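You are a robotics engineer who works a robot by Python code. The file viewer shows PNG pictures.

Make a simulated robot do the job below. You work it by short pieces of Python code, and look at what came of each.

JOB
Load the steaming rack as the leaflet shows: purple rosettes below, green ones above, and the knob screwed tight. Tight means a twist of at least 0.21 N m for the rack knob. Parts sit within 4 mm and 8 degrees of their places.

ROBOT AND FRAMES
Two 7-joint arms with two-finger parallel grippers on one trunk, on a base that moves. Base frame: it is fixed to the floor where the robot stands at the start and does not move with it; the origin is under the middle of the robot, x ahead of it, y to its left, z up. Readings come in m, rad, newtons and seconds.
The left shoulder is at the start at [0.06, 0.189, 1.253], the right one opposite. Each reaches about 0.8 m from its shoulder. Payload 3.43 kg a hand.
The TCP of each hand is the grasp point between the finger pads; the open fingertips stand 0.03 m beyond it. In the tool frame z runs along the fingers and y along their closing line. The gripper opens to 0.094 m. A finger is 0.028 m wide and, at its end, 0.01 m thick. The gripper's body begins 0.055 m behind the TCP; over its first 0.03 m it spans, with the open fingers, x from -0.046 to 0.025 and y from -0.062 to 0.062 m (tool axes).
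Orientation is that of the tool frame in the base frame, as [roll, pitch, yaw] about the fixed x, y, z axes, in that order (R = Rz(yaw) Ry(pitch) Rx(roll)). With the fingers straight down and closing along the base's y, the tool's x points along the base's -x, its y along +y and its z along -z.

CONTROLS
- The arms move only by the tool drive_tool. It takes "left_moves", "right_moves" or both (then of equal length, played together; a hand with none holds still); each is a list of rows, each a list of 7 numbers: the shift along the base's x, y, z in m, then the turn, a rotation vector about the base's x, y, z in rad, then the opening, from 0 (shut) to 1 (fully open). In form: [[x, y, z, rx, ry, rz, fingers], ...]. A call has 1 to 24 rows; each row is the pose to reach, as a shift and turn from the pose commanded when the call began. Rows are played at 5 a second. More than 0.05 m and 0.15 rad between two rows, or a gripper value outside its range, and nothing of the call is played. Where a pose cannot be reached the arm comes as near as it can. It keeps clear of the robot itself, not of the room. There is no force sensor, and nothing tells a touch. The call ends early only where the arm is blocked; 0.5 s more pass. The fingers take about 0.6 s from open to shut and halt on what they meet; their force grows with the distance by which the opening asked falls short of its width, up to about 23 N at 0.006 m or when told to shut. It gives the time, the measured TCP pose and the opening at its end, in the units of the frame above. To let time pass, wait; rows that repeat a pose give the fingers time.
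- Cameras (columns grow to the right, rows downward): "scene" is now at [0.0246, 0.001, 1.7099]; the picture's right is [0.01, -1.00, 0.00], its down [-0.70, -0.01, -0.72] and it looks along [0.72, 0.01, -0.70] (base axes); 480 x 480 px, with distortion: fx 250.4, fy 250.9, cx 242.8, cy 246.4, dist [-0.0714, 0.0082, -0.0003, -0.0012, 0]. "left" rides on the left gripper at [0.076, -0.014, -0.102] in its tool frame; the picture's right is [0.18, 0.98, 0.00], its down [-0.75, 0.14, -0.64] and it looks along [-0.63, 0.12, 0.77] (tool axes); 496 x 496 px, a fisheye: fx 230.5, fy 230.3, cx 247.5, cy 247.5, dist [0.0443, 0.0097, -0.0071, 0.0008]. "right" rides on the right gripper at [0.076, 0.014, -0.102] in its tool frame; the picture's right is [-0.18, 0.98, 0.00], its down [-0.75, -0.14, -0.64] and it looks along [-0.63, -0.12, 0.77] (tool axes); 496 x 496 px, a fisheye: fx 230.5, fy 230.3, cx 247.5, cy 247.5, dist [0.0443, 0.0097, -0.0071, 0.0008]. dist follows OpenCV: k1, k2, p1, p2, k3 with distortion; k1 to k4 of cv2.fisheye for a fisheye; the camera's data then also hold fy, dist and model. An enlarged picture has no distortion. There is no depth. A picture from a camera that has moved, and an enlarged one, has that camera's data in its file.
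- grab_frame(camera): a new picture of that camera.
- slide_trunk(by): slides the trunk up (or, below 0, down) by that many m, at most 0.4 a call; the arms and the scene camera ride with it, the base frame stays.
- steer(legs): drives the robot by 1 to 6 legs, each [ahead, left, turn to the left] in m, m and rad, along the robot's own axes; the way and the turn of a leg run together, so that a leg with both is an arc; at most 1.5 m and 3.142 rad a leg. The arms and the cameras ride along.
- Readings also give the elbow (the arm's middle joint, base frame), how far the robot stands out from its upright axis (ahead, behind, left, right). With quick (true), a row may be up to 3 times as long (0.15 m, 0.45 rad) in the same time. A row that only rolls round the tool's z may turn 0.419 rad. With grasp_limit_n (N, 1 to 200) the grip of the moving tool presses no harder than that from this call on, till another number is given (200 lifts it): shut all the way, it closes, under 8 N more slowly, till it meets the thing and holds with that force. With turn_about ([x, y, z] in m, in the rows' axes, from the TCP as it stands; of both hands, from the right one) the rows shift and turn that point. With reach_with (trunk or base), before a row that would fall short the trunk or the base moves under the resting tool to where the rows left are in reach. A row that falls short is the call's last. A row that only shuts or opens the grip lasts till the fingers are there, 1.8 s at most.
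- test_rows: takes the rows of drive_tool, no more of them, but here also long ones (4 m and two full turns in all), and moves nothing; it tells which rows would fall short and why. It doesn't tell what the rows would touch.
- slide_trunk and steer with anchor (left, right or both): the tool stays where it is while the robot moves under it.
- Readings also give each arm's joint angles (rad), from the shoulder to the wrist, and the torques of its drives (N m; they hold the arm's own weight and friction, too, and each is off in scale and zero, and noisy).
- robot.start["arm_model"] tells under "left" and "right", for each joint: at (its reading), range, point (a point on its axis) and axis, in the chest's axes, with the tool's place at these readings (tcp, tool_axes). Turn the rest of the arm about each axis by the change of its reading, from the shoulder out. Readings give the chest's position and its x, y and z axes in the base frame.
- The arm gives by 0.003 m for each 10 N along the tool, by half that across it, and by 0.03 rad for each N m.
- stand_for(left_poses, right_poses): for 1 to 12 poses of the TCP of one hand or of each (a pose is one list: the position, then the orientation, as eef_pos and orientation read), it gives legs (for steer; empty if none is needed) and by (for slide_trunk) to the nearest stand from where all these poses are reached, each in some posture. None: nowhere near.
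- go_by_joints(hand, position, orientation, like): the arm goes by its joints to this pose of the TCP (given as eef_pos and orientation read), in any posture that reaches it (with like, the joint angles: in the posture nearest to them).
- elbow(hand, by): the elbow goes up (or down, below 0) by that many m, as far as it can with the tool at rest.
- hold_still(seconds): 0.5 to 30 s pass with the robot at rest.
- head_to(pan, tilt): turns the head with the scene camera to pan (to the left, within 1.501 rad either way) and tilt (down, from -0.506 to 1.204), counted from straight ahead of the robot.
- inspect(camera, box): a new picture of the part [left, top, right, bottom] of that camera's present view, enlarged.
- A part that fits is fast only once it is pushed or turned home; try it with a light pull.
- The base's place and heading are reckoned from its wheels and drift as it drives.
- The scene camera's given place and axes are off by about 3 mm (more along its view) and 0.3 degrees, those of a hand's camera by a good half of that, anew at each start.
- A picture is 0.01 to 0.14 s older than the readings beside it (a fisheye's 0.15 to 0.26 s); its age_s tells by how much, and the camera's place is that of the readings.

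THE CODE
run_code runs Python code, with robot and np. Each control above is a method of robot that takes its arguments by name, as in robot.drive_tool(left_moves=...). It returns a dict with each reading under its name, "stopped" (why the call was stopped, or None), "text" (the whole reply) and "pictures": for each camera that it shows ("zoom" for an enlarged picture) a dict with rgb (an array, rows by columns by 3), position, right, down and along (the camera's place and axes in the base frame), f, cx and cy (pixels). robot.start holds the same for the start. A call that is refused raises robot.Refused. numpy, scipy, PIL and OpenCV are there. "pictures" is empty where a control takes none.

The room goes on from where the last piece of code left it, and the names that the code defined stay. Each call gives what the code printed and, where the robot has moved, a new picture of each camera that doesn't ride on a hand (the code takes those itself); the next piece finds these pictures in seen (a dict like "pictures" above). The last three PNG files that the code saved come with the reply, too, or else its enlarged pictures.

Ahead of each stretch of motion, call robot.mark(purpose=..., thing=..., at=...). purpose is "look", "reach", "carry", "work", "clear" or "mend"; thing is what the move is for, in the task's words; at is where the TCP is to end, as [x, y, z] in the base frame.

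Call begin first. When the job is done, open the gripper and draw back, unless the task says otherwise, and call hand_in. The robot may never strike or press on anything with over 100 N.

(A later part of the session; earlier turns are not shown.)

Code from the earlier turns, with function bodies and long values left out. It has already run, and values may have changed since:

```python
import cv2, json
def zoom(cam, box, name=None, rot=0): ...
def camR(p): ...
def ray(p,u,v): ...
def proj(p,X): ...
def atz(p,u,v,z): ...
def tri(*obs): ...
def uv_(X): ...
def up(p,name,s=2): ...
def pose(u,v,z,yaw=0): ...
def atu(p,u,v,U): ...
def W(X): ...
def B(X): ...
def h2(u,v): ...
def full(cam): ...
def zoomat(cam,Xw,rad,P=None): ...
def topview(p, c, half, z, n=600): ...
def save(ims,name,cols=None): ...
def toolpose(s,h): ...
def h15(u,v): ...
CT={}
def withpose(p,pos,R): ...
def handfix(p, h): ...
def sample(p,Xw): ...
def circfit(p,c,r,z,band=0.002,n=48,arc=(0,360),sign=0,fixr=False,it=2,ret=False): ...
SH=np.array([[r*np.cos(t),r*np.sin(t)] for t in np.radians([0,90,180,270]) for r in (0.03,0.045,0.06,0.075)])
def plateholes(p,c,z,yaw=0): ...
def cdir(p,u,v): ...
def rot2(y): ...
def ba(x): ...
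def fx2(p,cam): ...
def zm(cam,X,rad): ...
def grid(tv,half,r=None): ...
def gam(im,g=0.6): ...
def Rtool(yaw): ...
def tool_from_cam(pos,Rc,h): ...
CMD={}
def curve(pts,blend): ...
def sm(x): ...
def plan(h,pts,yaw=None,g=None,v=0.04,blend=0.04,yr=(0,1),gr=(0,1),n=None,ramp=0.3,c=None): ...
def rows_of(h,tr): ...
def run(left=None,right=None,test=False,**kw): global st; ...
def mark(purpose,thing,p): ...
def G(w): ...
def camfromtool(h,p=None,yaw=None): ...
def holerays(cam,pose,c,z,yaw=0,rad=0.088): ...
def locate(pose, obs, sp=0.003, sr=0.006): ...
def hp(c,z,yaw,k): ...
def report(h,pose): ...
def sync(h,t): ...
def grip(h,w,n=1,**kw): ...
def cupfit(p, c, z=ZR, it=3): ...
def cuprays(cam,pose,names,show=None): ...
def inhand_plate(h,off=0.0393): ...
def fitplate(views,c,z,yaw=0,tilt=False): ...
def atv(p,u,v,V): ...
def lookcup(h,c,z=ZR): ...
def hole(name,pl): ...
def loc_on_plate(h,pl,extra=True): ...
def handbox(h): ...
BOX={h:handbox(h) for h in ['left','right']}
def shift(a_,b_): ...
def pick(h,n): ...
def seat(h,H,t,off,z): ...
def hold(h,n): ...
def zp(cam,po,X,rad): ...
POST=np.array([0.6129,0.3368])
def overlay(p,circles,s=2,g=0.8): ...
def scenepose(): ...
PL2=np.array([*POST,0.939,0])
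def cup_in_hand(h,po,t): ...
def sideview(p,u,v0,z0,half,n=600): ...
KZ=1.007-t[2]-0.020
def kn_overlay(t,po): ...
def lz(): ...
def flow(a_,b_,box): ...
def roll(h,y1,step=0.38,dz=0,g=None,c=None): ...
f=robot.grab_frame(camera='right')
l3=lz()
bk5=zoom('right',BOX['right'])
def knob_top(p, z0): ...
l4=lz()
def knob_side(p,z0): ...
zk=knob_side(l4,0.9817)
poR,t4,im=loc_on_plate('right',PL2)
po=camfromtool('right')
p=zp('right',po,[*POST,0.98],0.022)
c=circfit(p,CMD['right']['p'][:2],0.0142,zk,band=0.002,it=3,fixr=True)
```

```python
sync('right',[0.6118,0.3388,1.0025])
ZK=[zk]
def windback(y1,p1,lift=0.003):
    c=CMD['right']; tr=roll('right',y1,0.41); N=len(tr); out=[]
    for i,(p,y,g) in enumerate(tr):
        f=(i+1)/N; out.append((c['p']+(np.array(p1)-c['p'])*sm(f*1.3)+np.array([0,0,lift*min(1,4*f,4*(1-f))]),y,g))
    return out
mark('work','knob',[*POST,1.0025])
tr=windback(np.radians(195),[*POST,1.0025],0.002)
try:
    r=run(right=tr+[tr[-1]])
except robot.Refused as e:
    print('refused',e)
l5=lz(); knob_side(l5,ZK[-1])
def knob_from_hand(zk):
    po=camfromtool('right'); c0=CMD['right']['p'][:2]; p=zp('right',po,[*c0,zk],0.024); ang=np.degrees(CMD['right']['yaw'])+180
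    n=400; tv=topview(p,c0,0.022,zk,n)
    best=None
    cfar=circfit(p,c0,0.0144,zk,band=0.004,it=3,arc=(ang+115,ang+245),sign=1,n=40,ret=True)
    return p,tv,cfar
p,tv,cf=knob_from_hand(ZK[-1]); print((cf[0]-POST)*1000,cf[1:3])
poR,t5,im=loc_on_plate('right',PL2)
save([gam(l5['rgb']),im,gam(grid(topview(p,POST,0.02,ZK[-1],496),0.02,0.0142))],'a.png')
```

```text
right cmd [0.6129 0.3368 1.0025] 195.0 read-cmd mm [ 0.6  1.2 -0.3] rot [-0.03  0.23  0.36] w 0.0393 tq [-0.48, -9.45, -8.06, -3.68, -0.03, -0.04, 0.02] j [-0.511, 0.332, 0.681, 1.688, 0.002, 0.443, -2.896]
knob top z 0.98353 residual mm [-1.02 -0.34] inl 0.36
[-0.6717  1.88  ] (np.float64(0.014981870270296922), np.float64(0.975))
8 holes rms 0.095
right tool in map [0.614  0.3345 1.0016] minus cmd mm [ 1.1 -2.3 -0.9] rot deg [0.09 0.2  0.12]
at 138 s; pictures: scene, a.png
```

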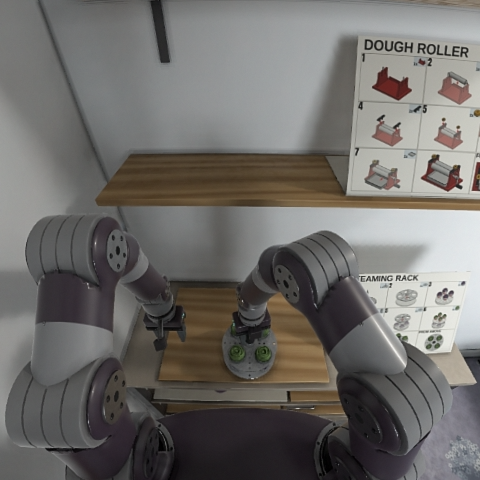

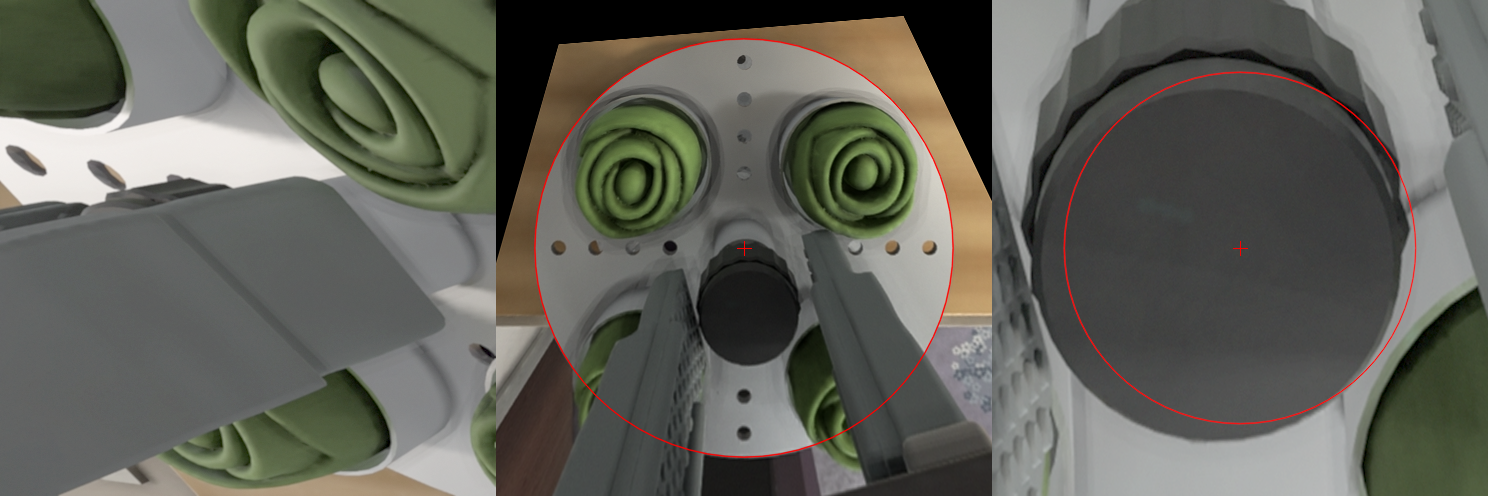

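```python
CT['right']=(CT['right'][0]+np.array([0.0014,0.00075,0]),CT['right'][1])
sync('right',[0.61245,0.3349,1.002])
def stroke(y1,feed,step=0.38,pre=0.0007,close=True,**kw):
    c=CMD['right']; rows=[]
    p=np.r_[AX,c['p'][2]]
    if close: rows=[(p,c['yaw'],c['g']),(p,c['yaw'],0.0)] if np.linalg.norm(p-c['p'])>0.0005 else [(p,c['yaw'],0.0)]
    tr=roll('right',y1,step,c=dict(p=p,yaw=c['yaw'],g=0.0)); N=len(tr)
    rows+=[(p+np.array([0,0,-pre*min(1,(i+1)/2)-feed*(y-c['yaw'])/(y1-c['yaw'])]),y,0.0) for i,(q,y,g) in enumerate(tr)]
    return run(right=rows,**kw)
AX=POST.copy()
r=stroke(np.radians(-135),0.0010)
l6=lz(); knob_side(l6,ZK[-1]-0.001)
print('j7',r['right_joint torques'][6])
save([gam(l6['rgb']),zoom('scene',[212,305,287,380]),gam(zoom('right',BOX['right'])['rgb'])],'a.png')
```

```text
right cmd [0.6129 0.3368 1.0003] -135.0 read-cmd mm [0.4 2.5 0.9] rot [ 0.15 -0.1  -0.25] w 0.0304 tq [-0.45, -8.2, -7.66, -3.78, 0.12, -0.44, 0.04] j [-0.515, 0.344, 0.667, 1.696, 0.0, 0.431, 2.875]
knob top z 0.98199 residual mm [2.45 0.52] inl 0.38
j7 0.04
at 142 s; pictures: scene, a.png
```

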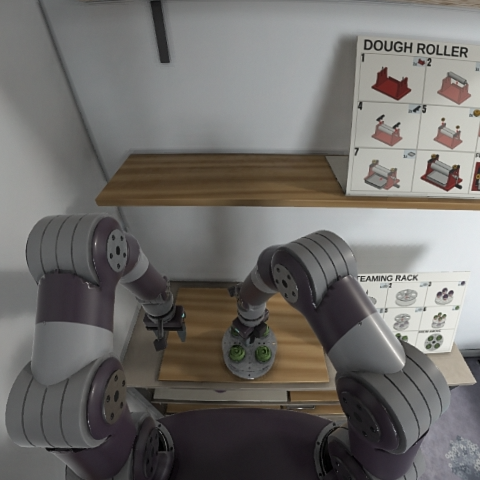

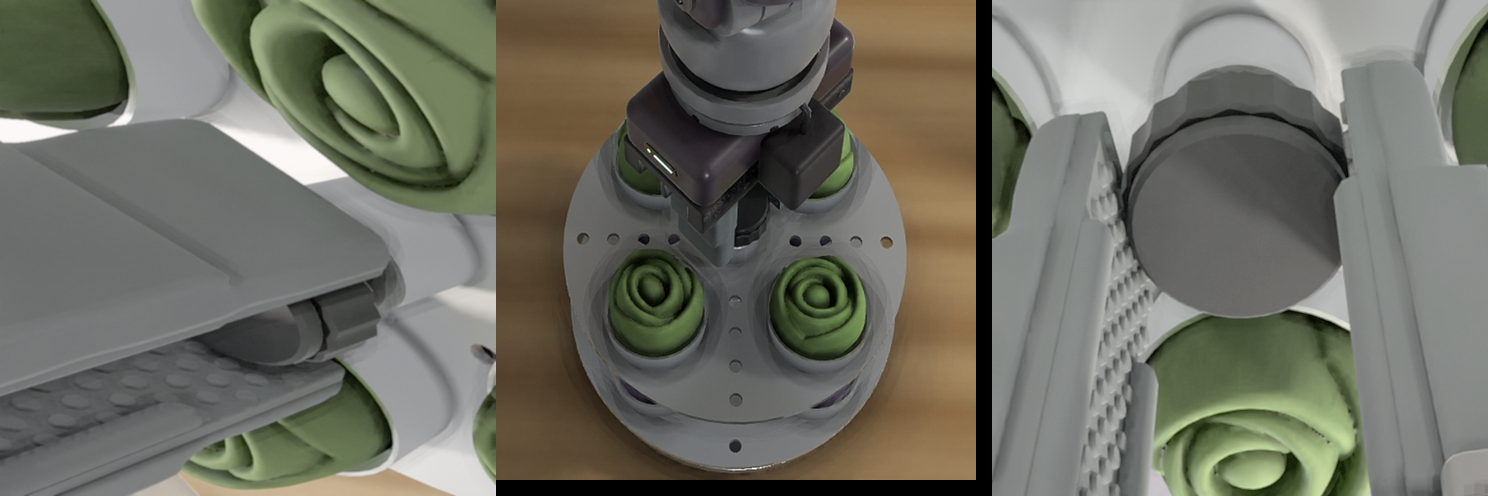

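```python
r=grip('right',0.038,n=2)
l7=lz()
print('rosette',flow(l4,l7,(310,40,440,190)))
def crop(p,b,s=4): return cv2.resize(gam(p['rgb'],0.5)[b[1]:b[3],b[0]:b[2]],None,fx=s,fy=s,interpolation=cv2.INTER_CUBIC)
bb=(240,220,420,380)
save([crop(l4,bb),crop(l7,bb)],'a.png')
poR,t5,im=loc_on_plate('right',PL2)
```

```text
right cmd [0.6129 0.3368 1.0003] -135.0 read-cmd mm [ 2.5  3.9 -0.8] rot [-0.02 -0.02  0.03] w 0.0382 tq [-0.16, -10.0, -8.14, -3.6, -0.03, -0.03, -0.03] j [-0.517, 0.346, 0.667, 1.695, 0.0, 0.431, 2.873]
rosette (-2, -4, 0.95)
5 holes rms 0.118
right tool in map [0.6131 0.3378 0.9987] minus cmd mm [ 0.2  1.  -1.6] rot deg [ 0.05 -0.04 -0.16]
at 143 s; pictures: scene, a.png
```

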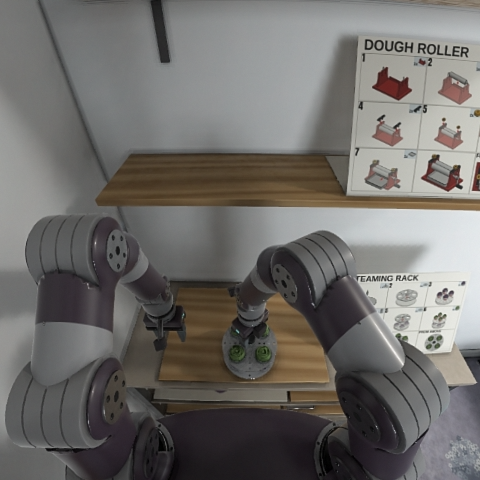

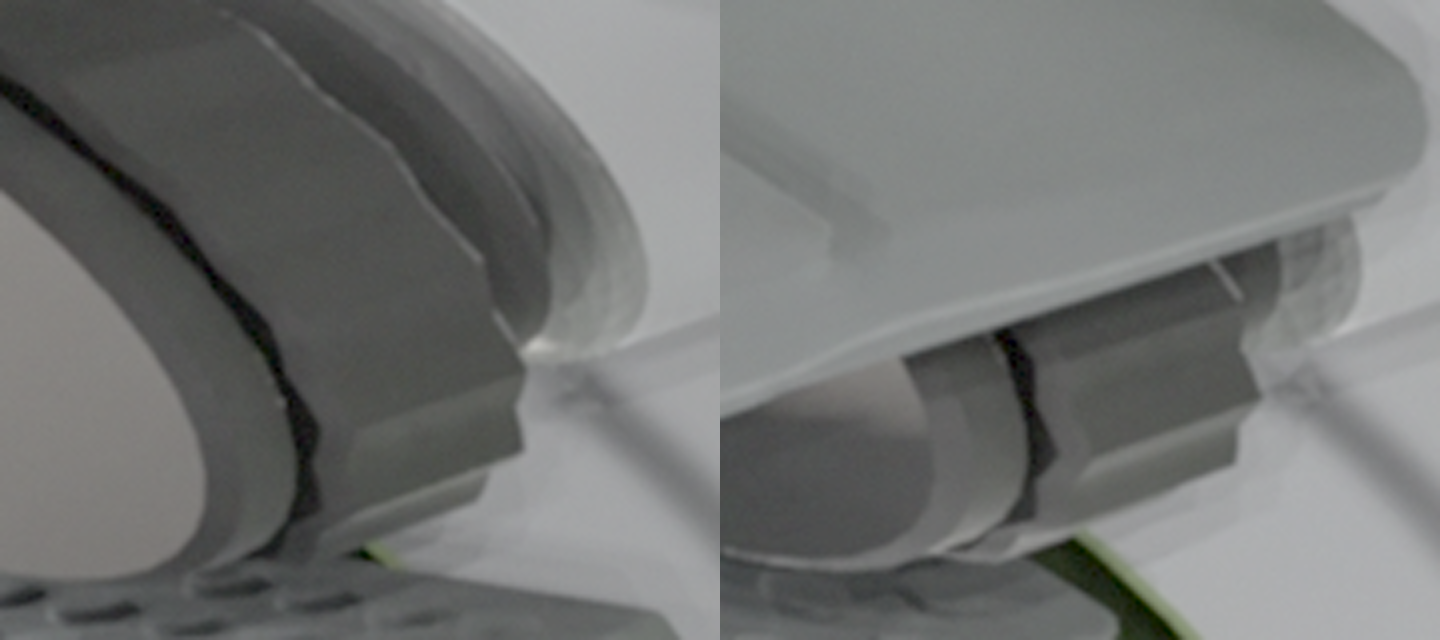

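```python
def planeview(p,z,half=0.016,n=700): return topview(p,POST,half,z,n)
ims=[]
for z,r_ in [(0.9572,0.01225),(0.9605,0.011)]:
    tv=planeview(l4,z); tv=cv2.createCLAHE(3,(4,4)).apply(cv2.cvtColor(tv,cv2.COLOR_RGB2GRAY)); tv=np.dstack([tv]*3)
    ims.append(grid(tv,0.016,r_))
save(ims,'a.png')
im=cv2.createCLAHE(3,(4,4)).apply(cv2.cvtColor(crop(l4,(230,170,420,330),7),cv2.COLOR_RGB2GRAY)); save([np.dstack([im]*3)],'b.png')
```

```text
at 143 s; pictures: a.png, b.png
```

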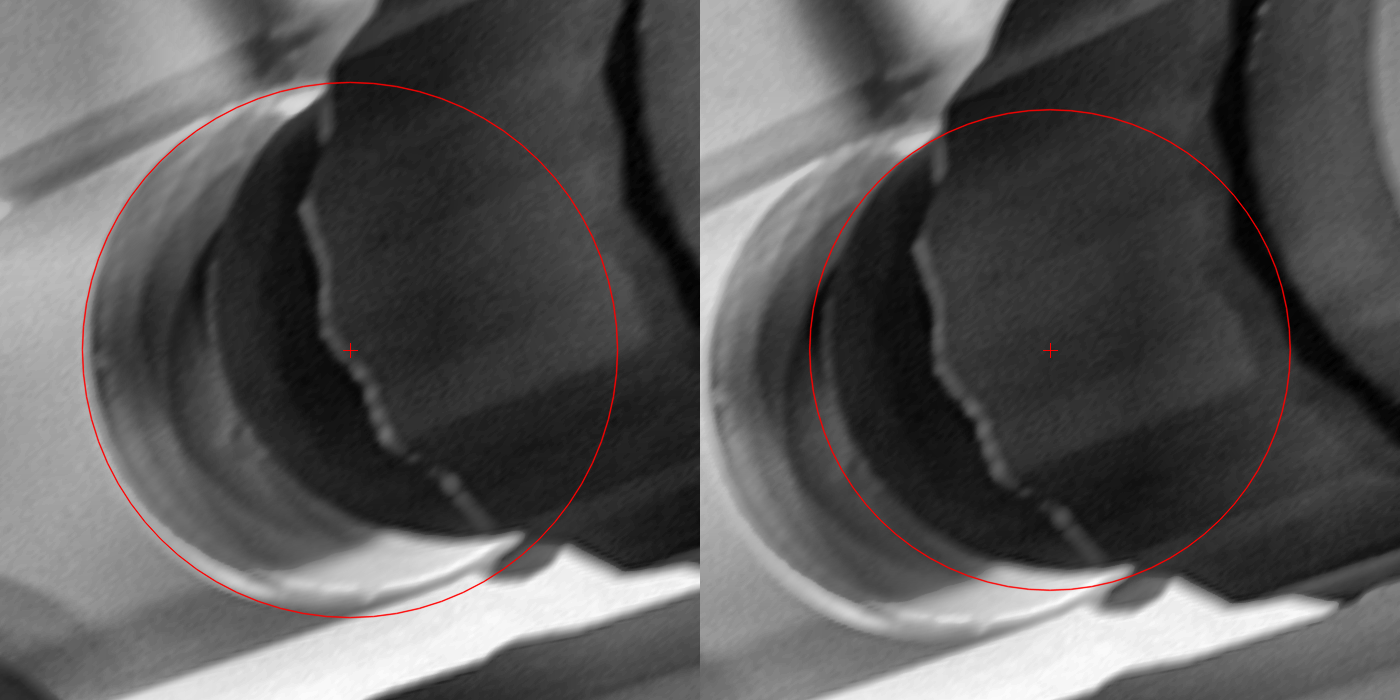

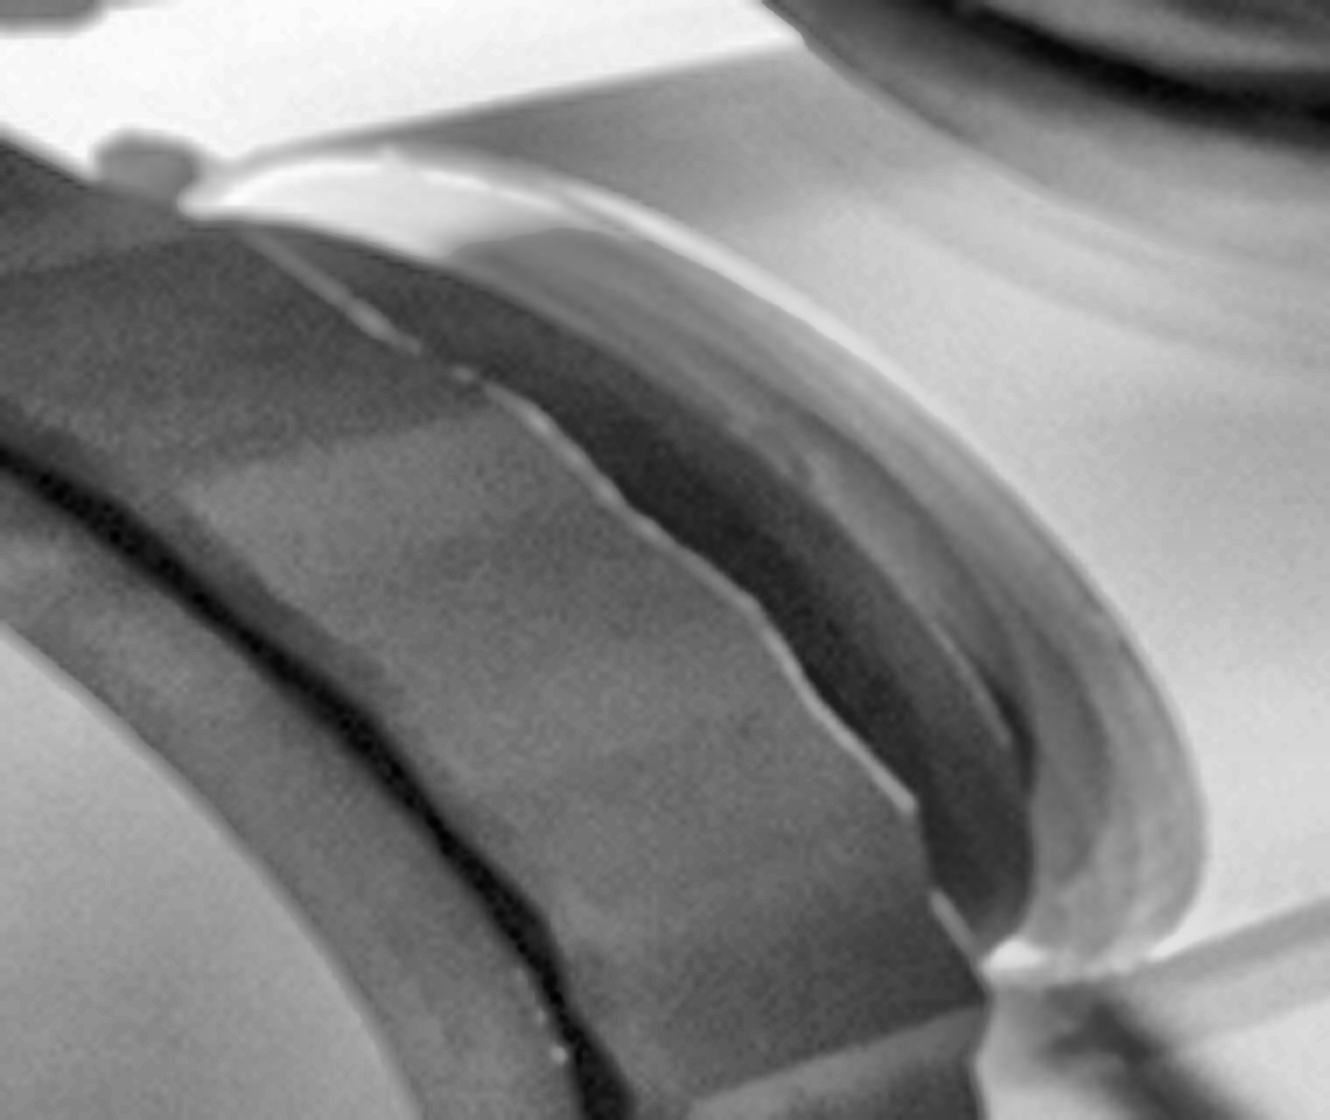

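```python
sync('right',[0.6130,0.3375,0.9990])
tr=windback(np.radians(195),[*POST,1.0012],0.002)
r=run(right=tr)
r=stroke(np.radians(-135),0.0009,pre=0.0004)
print('j7',r['right_joint torques'][6])
l8=lz()
r=grip('right',0.038,n=2)
l9=lz(); print('rosette',flow(l4,l9,(310,40,440,190)))
save([crop(l7,bb),crop(l9,bb)],'a.png')
poR,t5,im=loc_on_plate('right',PL2)
save([im,zoom('scene',[212,305,287,380]),gam(zoom('right',BOX['right'])['rgb'])],'b.png')
```

```text
right cmd [0.6129 0.3368 1.0012] 195.0 read-cmd mm [0.5 2.2 1.4] rot [0.   0.12 0.36] w 0.0382 tq [0.04, -10.11, -8.54, -3.08, -0.11, 0.04, 0.05] j [-0.513, 0.347, 0.648, 1.714, 0.0, 0.433, -2.894]
right cmd [0.6129 0.3368 0.9999] -135.0 read-cmd mm [1.1 3.2 0.9] rot [-0.14  0.19  0.03] w 0.0302 tq [-0.28, -8.84, -8.03, -3.88, -0.04, -0.14, 0.04] j [-0.515, 0.356, 0.641, 1.714, 0.0, 0.431, 2.873]
j7 0.04
right cmd [0.6129 0.3368 0.9999] -135.0 read-cmd mm [1.5 2.2 0.9] rot [-0.1   0.31 -0.02] w 0.0382 tq [-0.21, -9.81, -8.3, -3.37, -0.06, 0.02, 0.0] j [-0.513, 0.356, 0.642, 1.716, 0.0, 0.429, 2.873]
rosette (0, -3, 0.97)
3 holes rms 0.049
right tool in map [0.6121 0.336  1.0003] minus cmd mm [-0.8 -0.8  0.4] rot deg [-0.02 -0.   -0.19]
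at 152 s; pictures: scene, a.png, b.png
```

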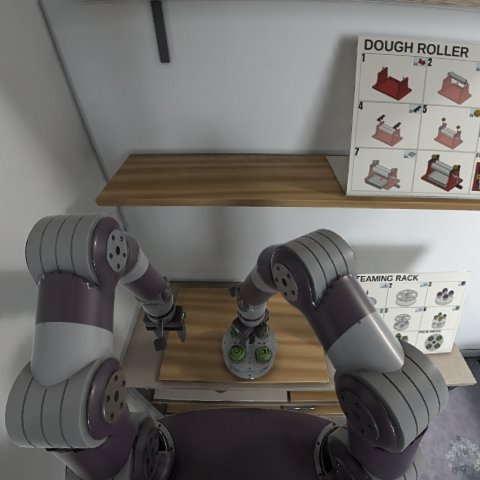

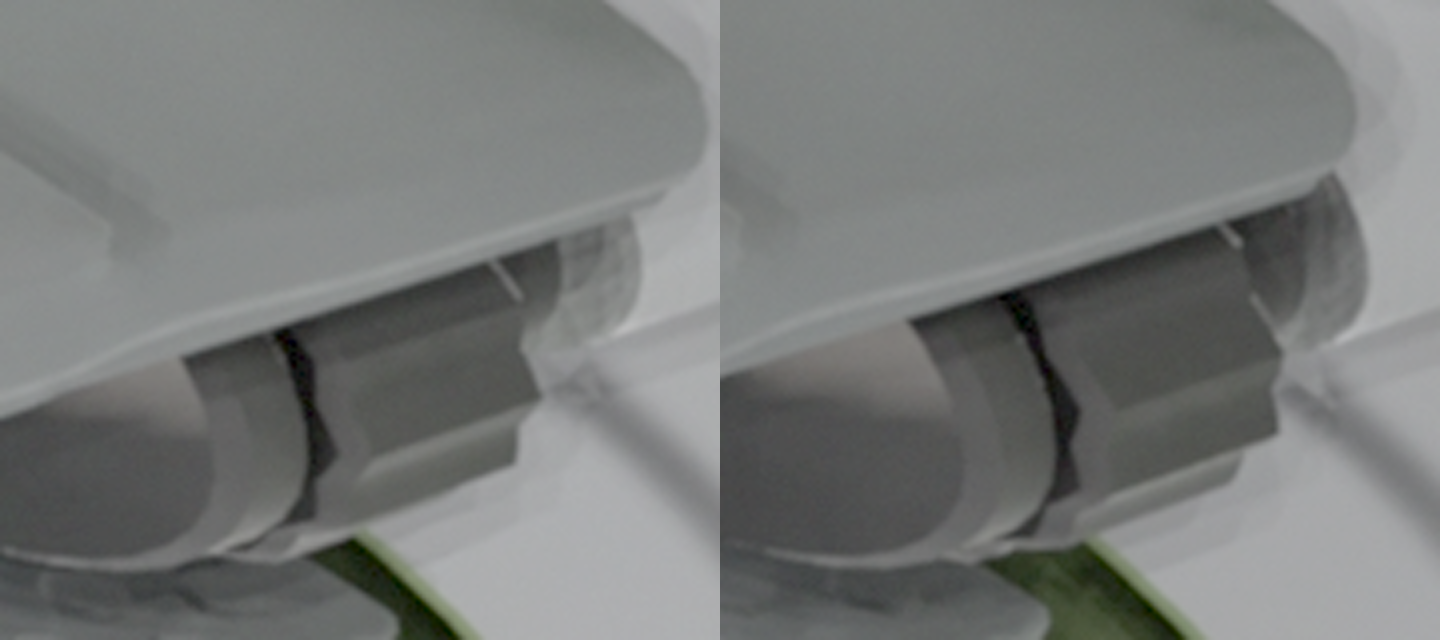

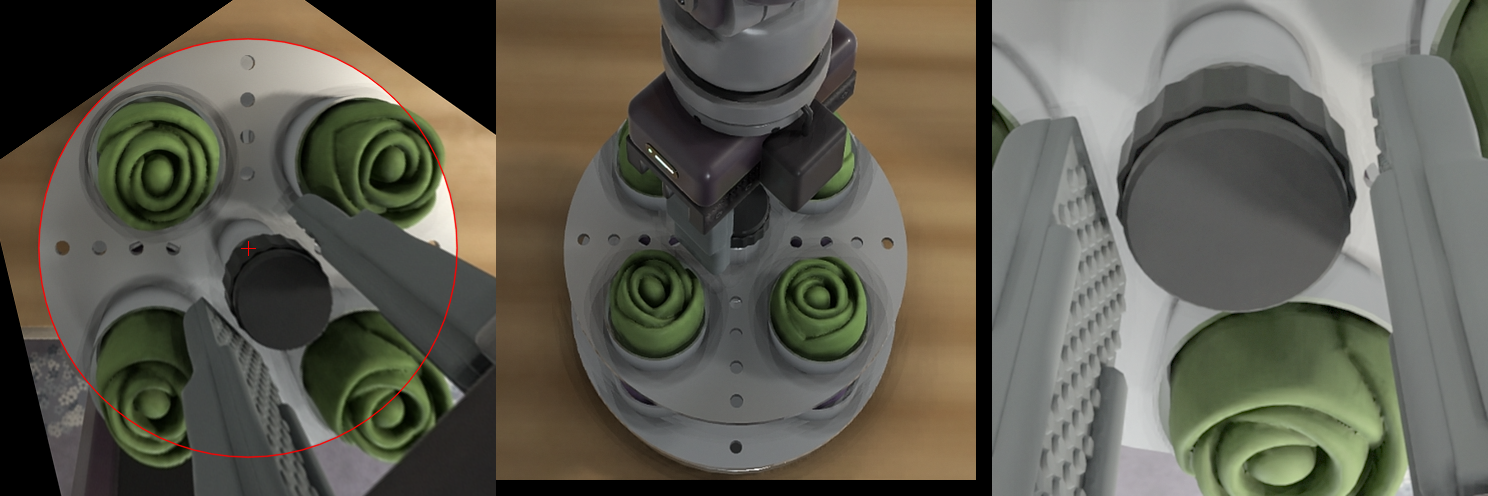

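```python
sync('right',[0.6125,0.3364,1.0002])
tr=windback(np.radians(195),[*POST,1.000],0.002)
r=run(right=tr)
r=stroke(np.radians(80),0.0003,pre=0.0004)
print('j7',r['right_joint torques'][6])
l10=lz()
def gapview(p):
    tv=planeview(p,0.9572); tv=cv2.createCLAHE(3,(4,4)).apply(cv2.cvtColor(tv,cv2.COLOR_RGB2GRAY)); return grid(np.dstack([tv]*3),0.016,0.012)
save([gapview(l10),crop(l10,(230,170,420,345))],'a.png')
```

```text
right cmd [0.6129 0.3368 1.    ] 195.0 read-cmd mm [ 2.5  3.1 -0.5] rot [ 0.16 -0.02  0.36] w 0.0382 tq [0.18, -9.53, -8.13, -3.35, 0.01, -0.1, 0.03] j [-0.513, 0.361, 0.634, 1.721, 0.009, 0.422, -2.902]
right cmd [0.6129 0.3368 0.9993] 80.0 read-cmd mm [1.5 1.6 0.7] rot [-0.11 -0.31 -0.04] w 0.0301 tq [-0.24, -9.23, -8.58, -4.35, -0.11, -0.54, 0.05] j [-0.517, 0.363, 0.632, 1.723, -0.009, 0.419, -0.871]
j7 0.05
at 157 s; pictures: scene, a.png
```

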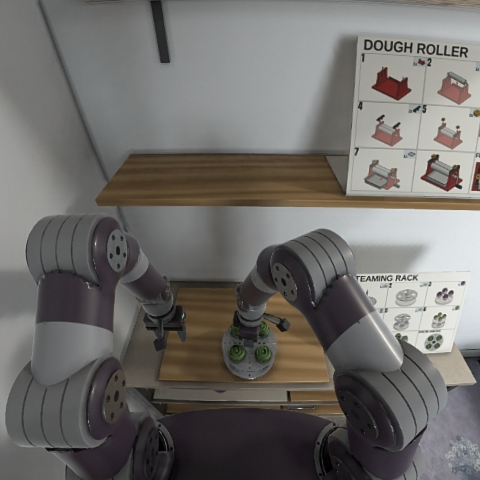

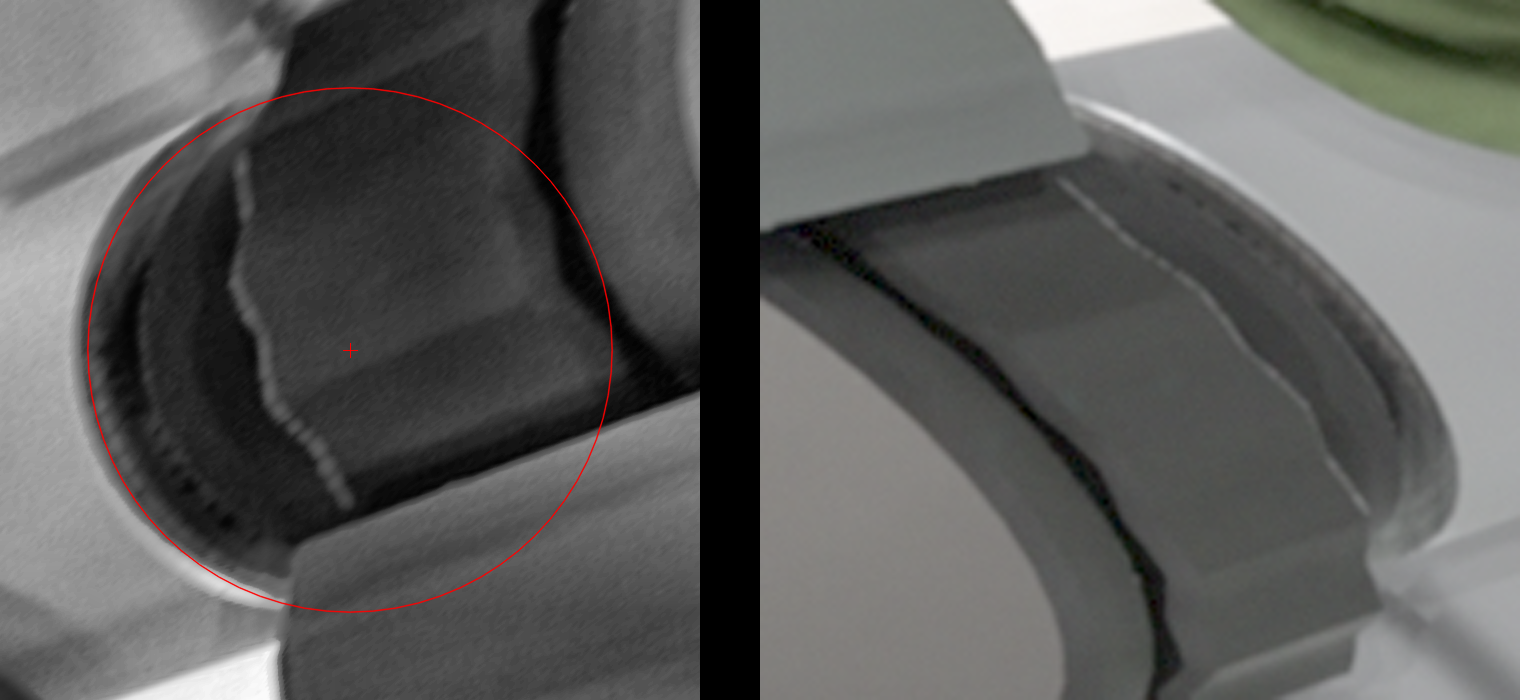

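```python
def rackpose():
    poS=scenepose(); o=holerays('scene',poS,POST,0.939,RY[0])
    p=holerays.p; P=np.array([W(p['position']+ (camR(p)@d)*((0.939-p['position'][2])/(camR(p)@d)[2]))[:2] for k,d in o]); M=SH[[k for k,d in o]]
    A,_=cv2.estimateAffinePartial2D(M*1000,P*1000,method=cv2.LMEDS); print('rack',len(o),np.round(A[:,2],1),'yaw %.2f'%np.degrees(np.arctan2(A[1,0],A[0,0])))
RY=[0.0]; rackpose()
k0=zoom('right',BOX['right'])
r=stroke(np.radians(-100),0.0002,step=0.25,pre=0,close=False,grasp_limit_n=4)
print('j7',r['right_joint torques'][6]); rackpose()
k1=zoom('right',BOX['right']); l11=lz()
save([gam(k0['rgb'],0.5),gam(k1['rgb'],0.5),zoom('scene',[212,305,287,380])],'b.png')
save([gapview(l11),crop(l11,(230,170,420,345))],'a.png')
```

```text
rack 9 [613.8 337.8] yaw -0.01
right cmd [0.6129 0.3368 0.9991] -100.0 read-cmd mm [0.7 2.3 0.8] rot [-0.11  0.05 -0.13] w 0.0308 tq [-0.6, -10.16, -8.84, -4.18, 0.05, -0.15, 0.02] j [-0.517, 0.368, 0.63, 1.721, -0.002, 0.426, 2.267]
j7 0.02
rack 9 [613.9 337.7] yaw -0.01
at 160 s; pictures: scene, b.png, a.png
```

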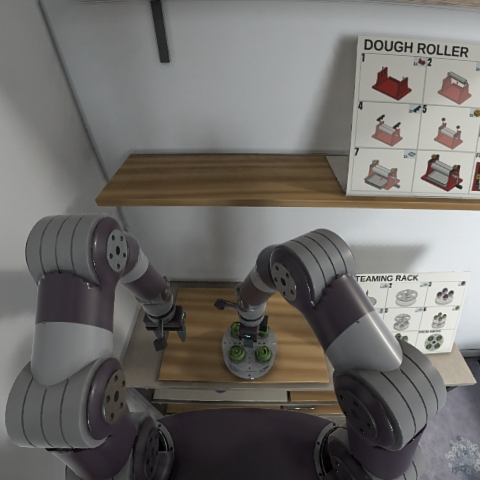

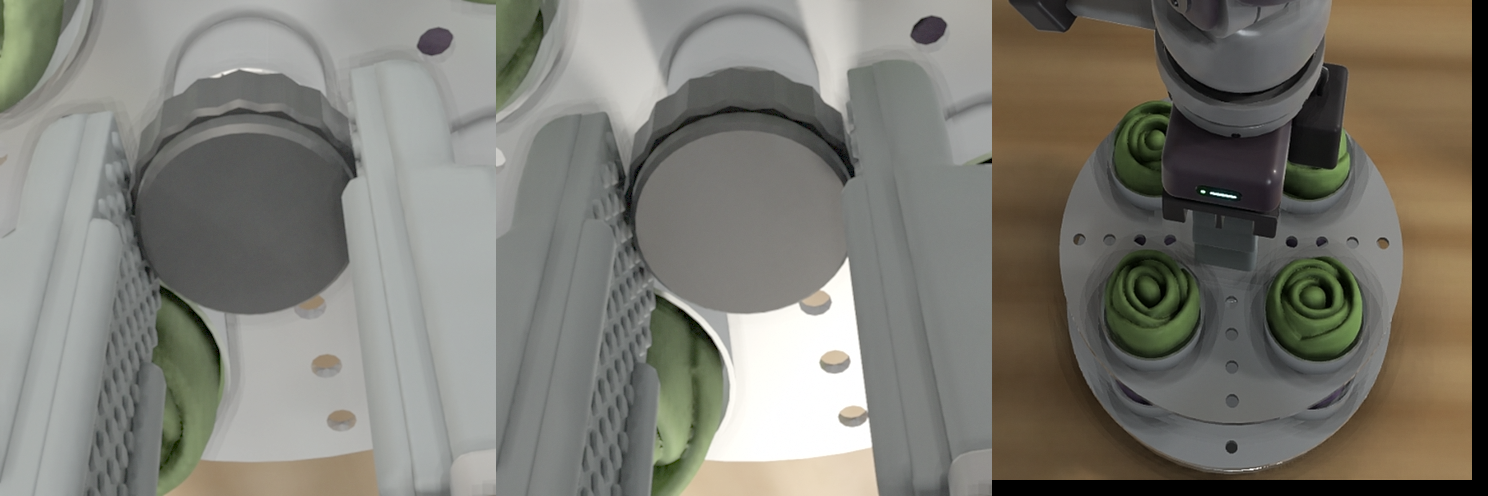

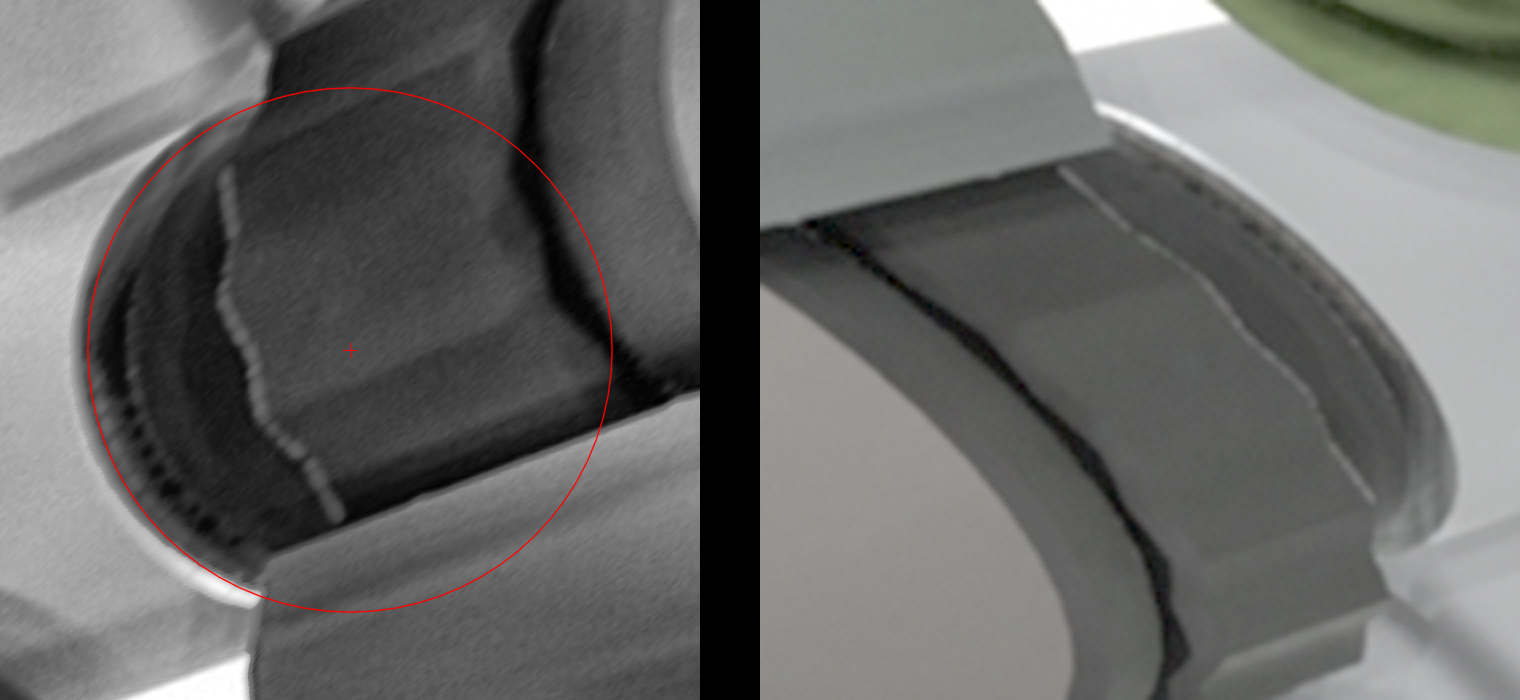

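```python
r=grip('right',0.038,n=1)
tr=windback(np.radians(90),[*POST,0.9993],0.0015)
r=run(right=tr)
r=grip('right',0,grasp_limit_n=4)
k0=zoom('right',BOX['right'])
r=stroke(np.radians(-90),0.0003,step=0.22,pre=0.0002,close=False)
print('j7',r['right_joint torques'][6]); rackpose()
k1=zoom('right',BOX['right']); l12=lz()
save([gam(k0['rgb'],0.5),gam(k1['rgb'],0.5),zoom('scene',[212,305,287,380])],'b.png')
save([gapview(l12),crop(l12,(230,170,420,345))],'a.png')
```

```text
right cmd [0.6129 0.3368 0.9991] -100.0 read-cmd mm [1.  2.3 0.8] rot [0.39 0.26 0.04] w 0.0397 tq [0.19, -10.38, -8.03, -3.47, -0.03, -0.03, -0.02] j [-0.51, 0.368, 0.63, 1.721, 0.016, 0.424, 2.239]
right cmd [0.6129 0.3368 0.9993] 90.0 read-cmd mm [1.3 4.  0. ] rot [-0.    0.21  0.33] w 0.0397 tq [-0.58, -9.78, -8.25, -3.76, -0.08, 0.08, 0.02] j [-0.515, 0.367, 0.634, 1.716, 0.003, 0.429, -1.061]
right cmd [0.6129 0.3368 0.9993] 90.0 read-cmd mm [1.9 3.1 1. ] rot [-0.29  0.09  0.22] w 0.0314 tq [-0.62, -10.31, -8.88, -4.17, 0.1, -0.12, 0.0] j [-0.518, 0.367, 0.635, 1.717, -0.009, 0.426, -1.047]
right cmd [0.6129 0.3368 0.9988] -90.0 read-cmd mm [2.  2.9 1.2] rot [-0.17  0.26  0.01] w 0.0312 tq [-0.76, -10.16, -8.8, -4.24, 0.12, -0.25, 0.05] j [-0.515, 0.367, 0.634, 1.716, 0.002, 0.428, 2.086]
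j7 0.05
rack 8 [614.  337.8] yaw -0.05
at 170 s; pictures: scene, b.png, a.png
```

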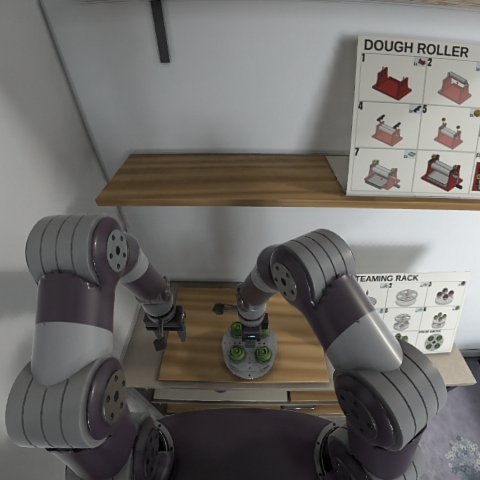

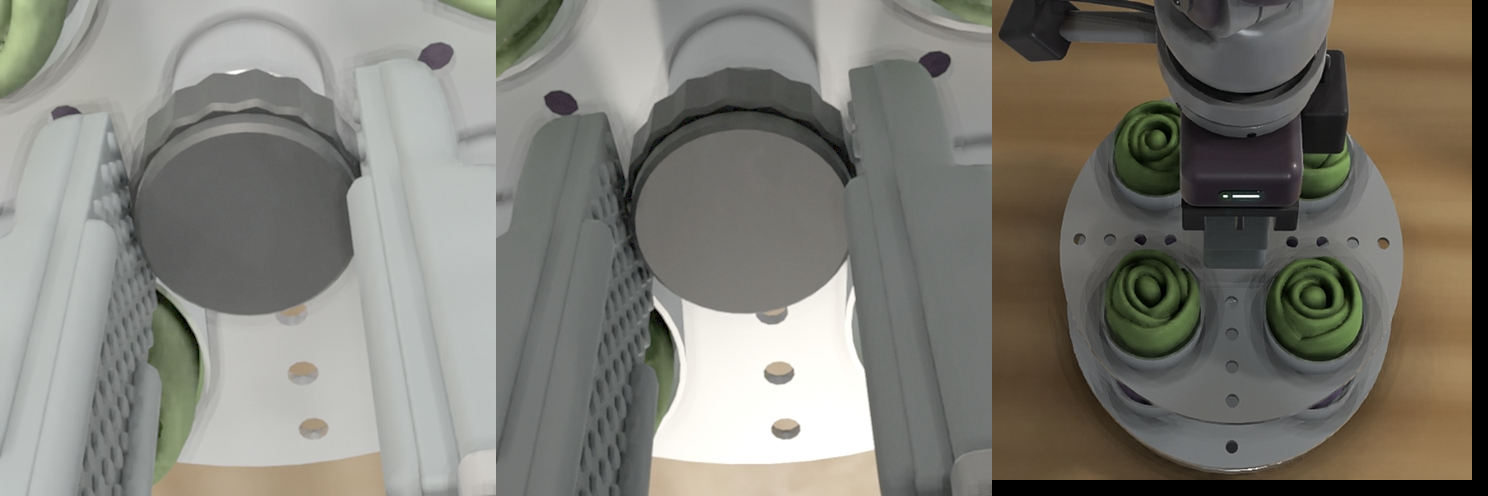

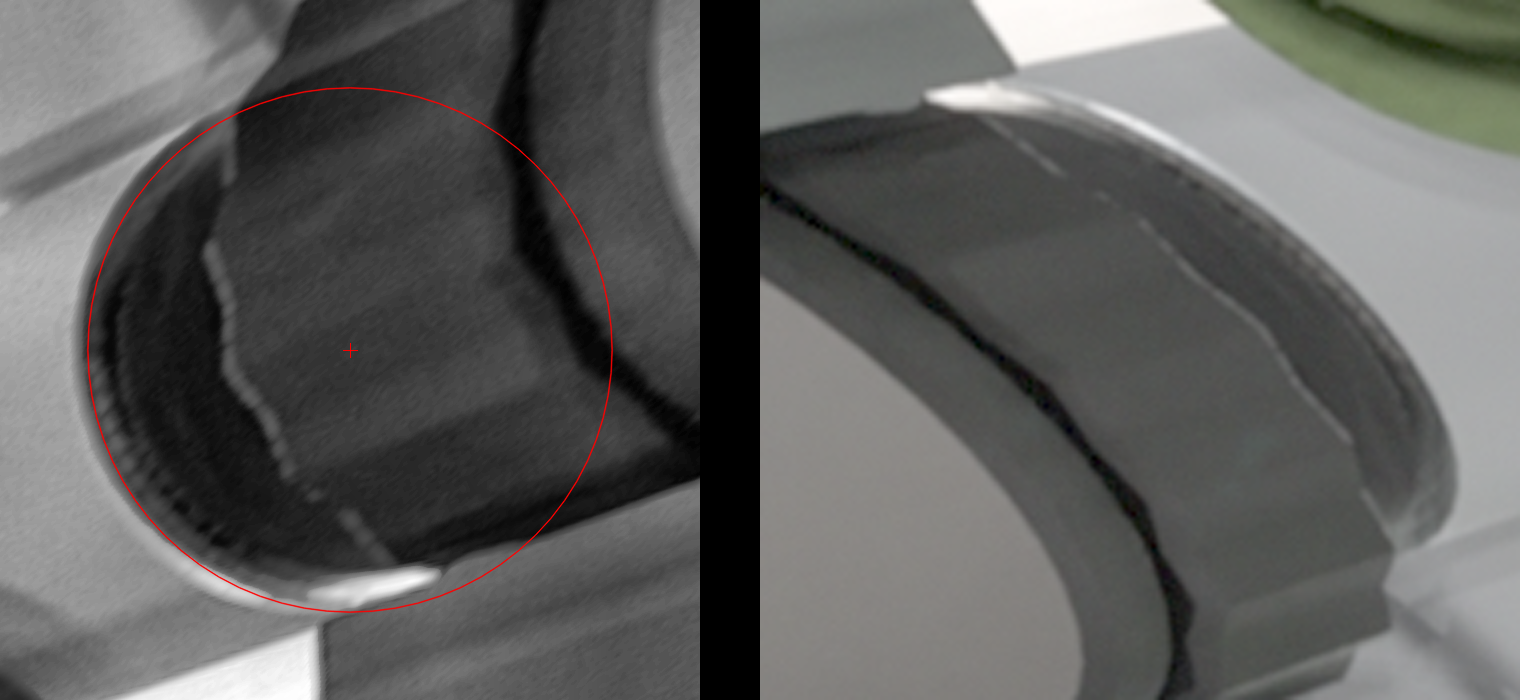

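```python
r=stroke(np.radians(-137),0.0001,step=0.2,pre=0.0,close=False)
print('j7',r['right_joint torques'][6]); rackpose()
k2=zoom('right',BOX['right'])
save([gam(k1['rgb'],0.5),gam(k2['rgb'],0.5),zoom('scene',[212,305,287,380])],'b.png')
```

```text
right cmd [0.6129 0.3368 0.9987] -137.0 read-cmd mm [1.3 4.2 0. ] rot [-0.23 -0.14 -0.14] w 0.0311 tq [-0.94, -10.41, -8.26, -3.25, 0.0, 0.05, 0.02] j [-0.518, 0.365, 0.635, 1.717, -0.01, 0.421, 2.923]
j7 0.02
rack 7 [613.9 337.7] yaw -0.39
at 171 s; pictures: scene, b.png
```

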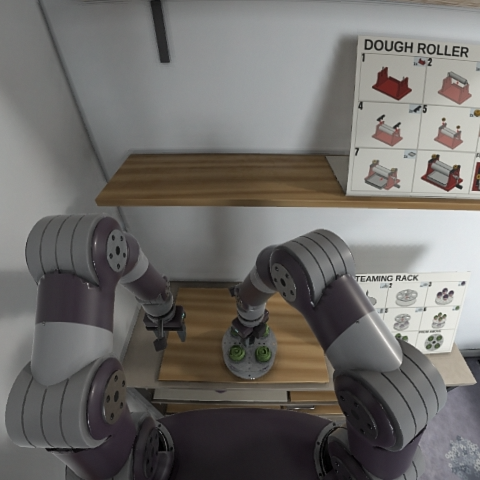

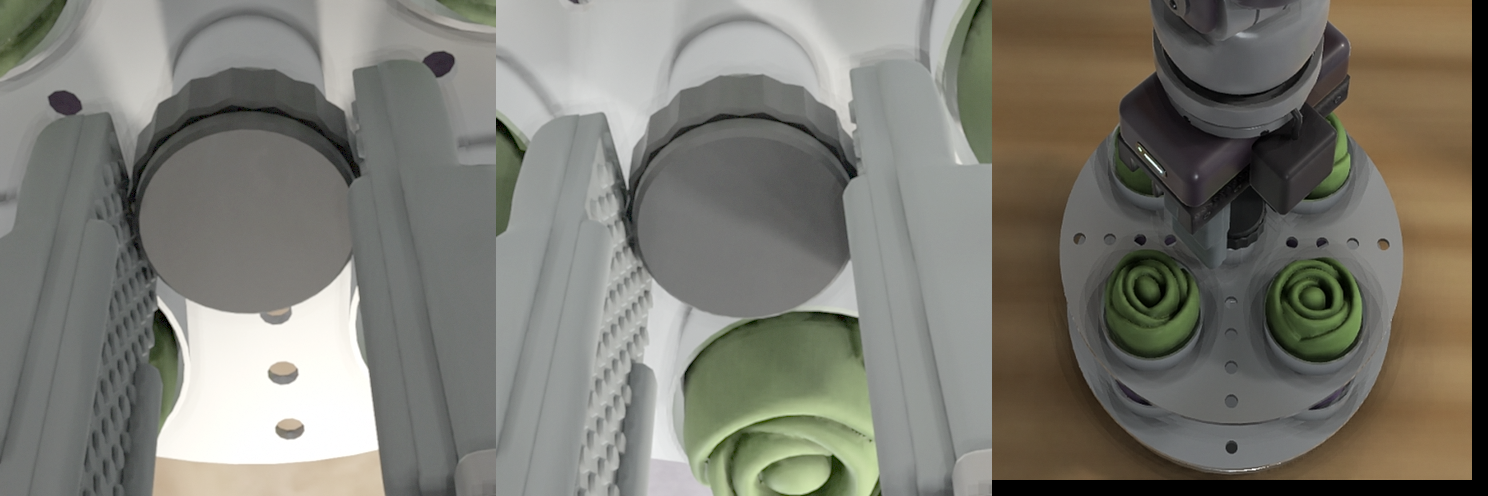

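```python
r=grip('right',0.038,n=1)
r=run(right=windback(np.radians(0),[*POST,0.9990],0.001))
base7=[r['right_joint torques'][6]]
r=grip('right',0,grasp_limit_n=15); base7.append(r['right_joint torques'][6])
k0=zoom('right',BOX['right']); rackpose()
def nudge(deg):
    c=CMD['right']; y=c['yaw']-np.radians(deg)
    r=run(right=[(c['p'],(c['yaw']+y)/2,0.0),(c['p'],y,0.0)]); print('>>> j7',r['right_joint torques'][6]); rackpose(); return r['right_joint torques'][6]
for i in range(3):
    q=nudge(10)
    if abs(q)>0.12: break
k1=zoom('right',BOX['right'])
save([gam(k0['rgb'],0.5),gam(k1['rgb'],0.5),zoom('scene',[212,305,287,380])],'b.png')
```

```text
right cmd [0.6129 0.3368 0.9987] -137.0 read-cmd mm [1.2 4.4 0.2] rot [ 0.05 -0.11 -0.09] w 0.0387 tq [0.01, -9.99, -8.27, -3.31, -0.04, -0.02, 0.01] j [-0.517, 0.365, 0.635, 1.717, 0.0, 0.421, 2.911]
right cmd [0.6129 0.3368 0.999 ] 0.0 read-cmd mm [1.4 3.9 0.1] rot [-0.09  0.29  0.48] w 0.0387 tq [0.3, -10.4, -7.96, -3.28, -0.09, -0.08, 0.01] j [-0.515, 0.37, 0.63, 1.716, 0.0, 0.429, 0.508]
right cmd [0.6129 0.3368 0.999 ] 0.0 read-cmd mm [1.3 3.6 0.1] rot [-0.15 -0.06  0.14] w 0.0311 tq [-0.89, -10.47, -8.31, -3.35, 0.12, -0.13, 0.05] j [-0.518, 0.367, 0.632, 1.719, -0.01, 0.424, 0.525]
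rack 6 [613.9 337.7] yaw -0.34
right cmd [0.6129 0.3368 0.999 ] -10.0 read-cmd mm [2.4 3.1 0.5] rot [-0.25  0.1   0.4 ] w 0.0311 tq [-0.6, -10.05, -8.67, -4.14, 0.24, -0.05, 0.13] j [-0.518, 0.367, 0.632, 1.717, -0.01, 0.426, 0.696]
>>> j7 0.13
rack 5 [613.9 337.7] yaw -0.54
at 176 s; pictures: scene, b.png
```

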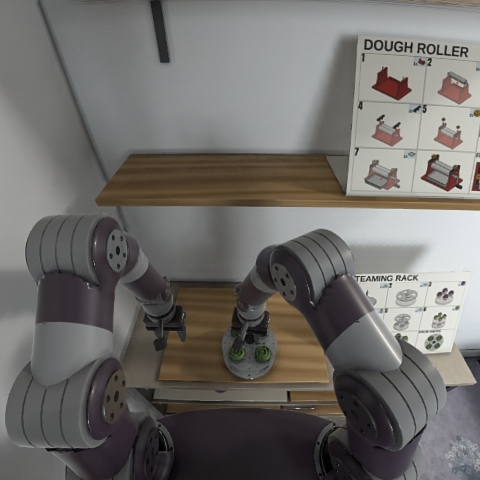

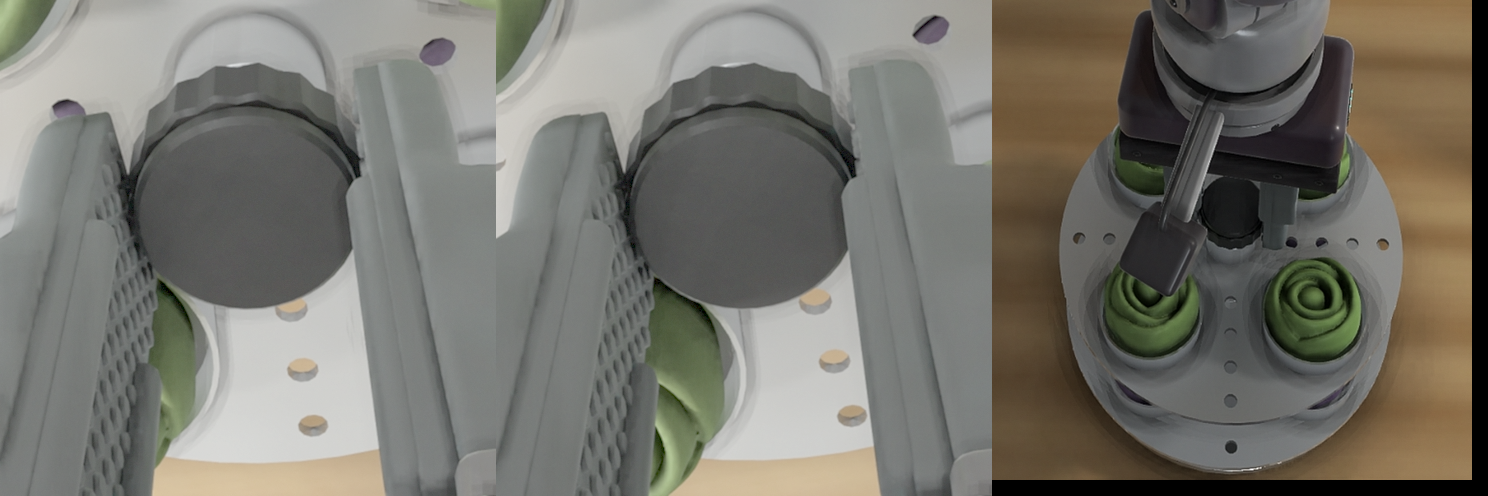

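```python
q=nudge(12)
k2=zoom('right',BOX['right'])
save([gam(k1['rgb'],0.5),gam(k2['rgb'],0.5),zoom('scene',[212,305,287,380])],'b.png')
```

```text
right cmd [0.6129 0.3368 0.999 ] -22.0 read-cmd mm [2.4 3.  0.5] rot [-0.3   0.12  0.42] w 0.0311 tq [-0.15, -9.0, -8.06, -3.81, 0.32, -0.2, 0.13] j [-0.517, 0.368, 0.632, 1.716, -0.005, 0.428, 0.899]
>>> j7 0.13
rack 4 [614. 338.] yaw -0.51
at 177 s; pictures: scene, b.png
```

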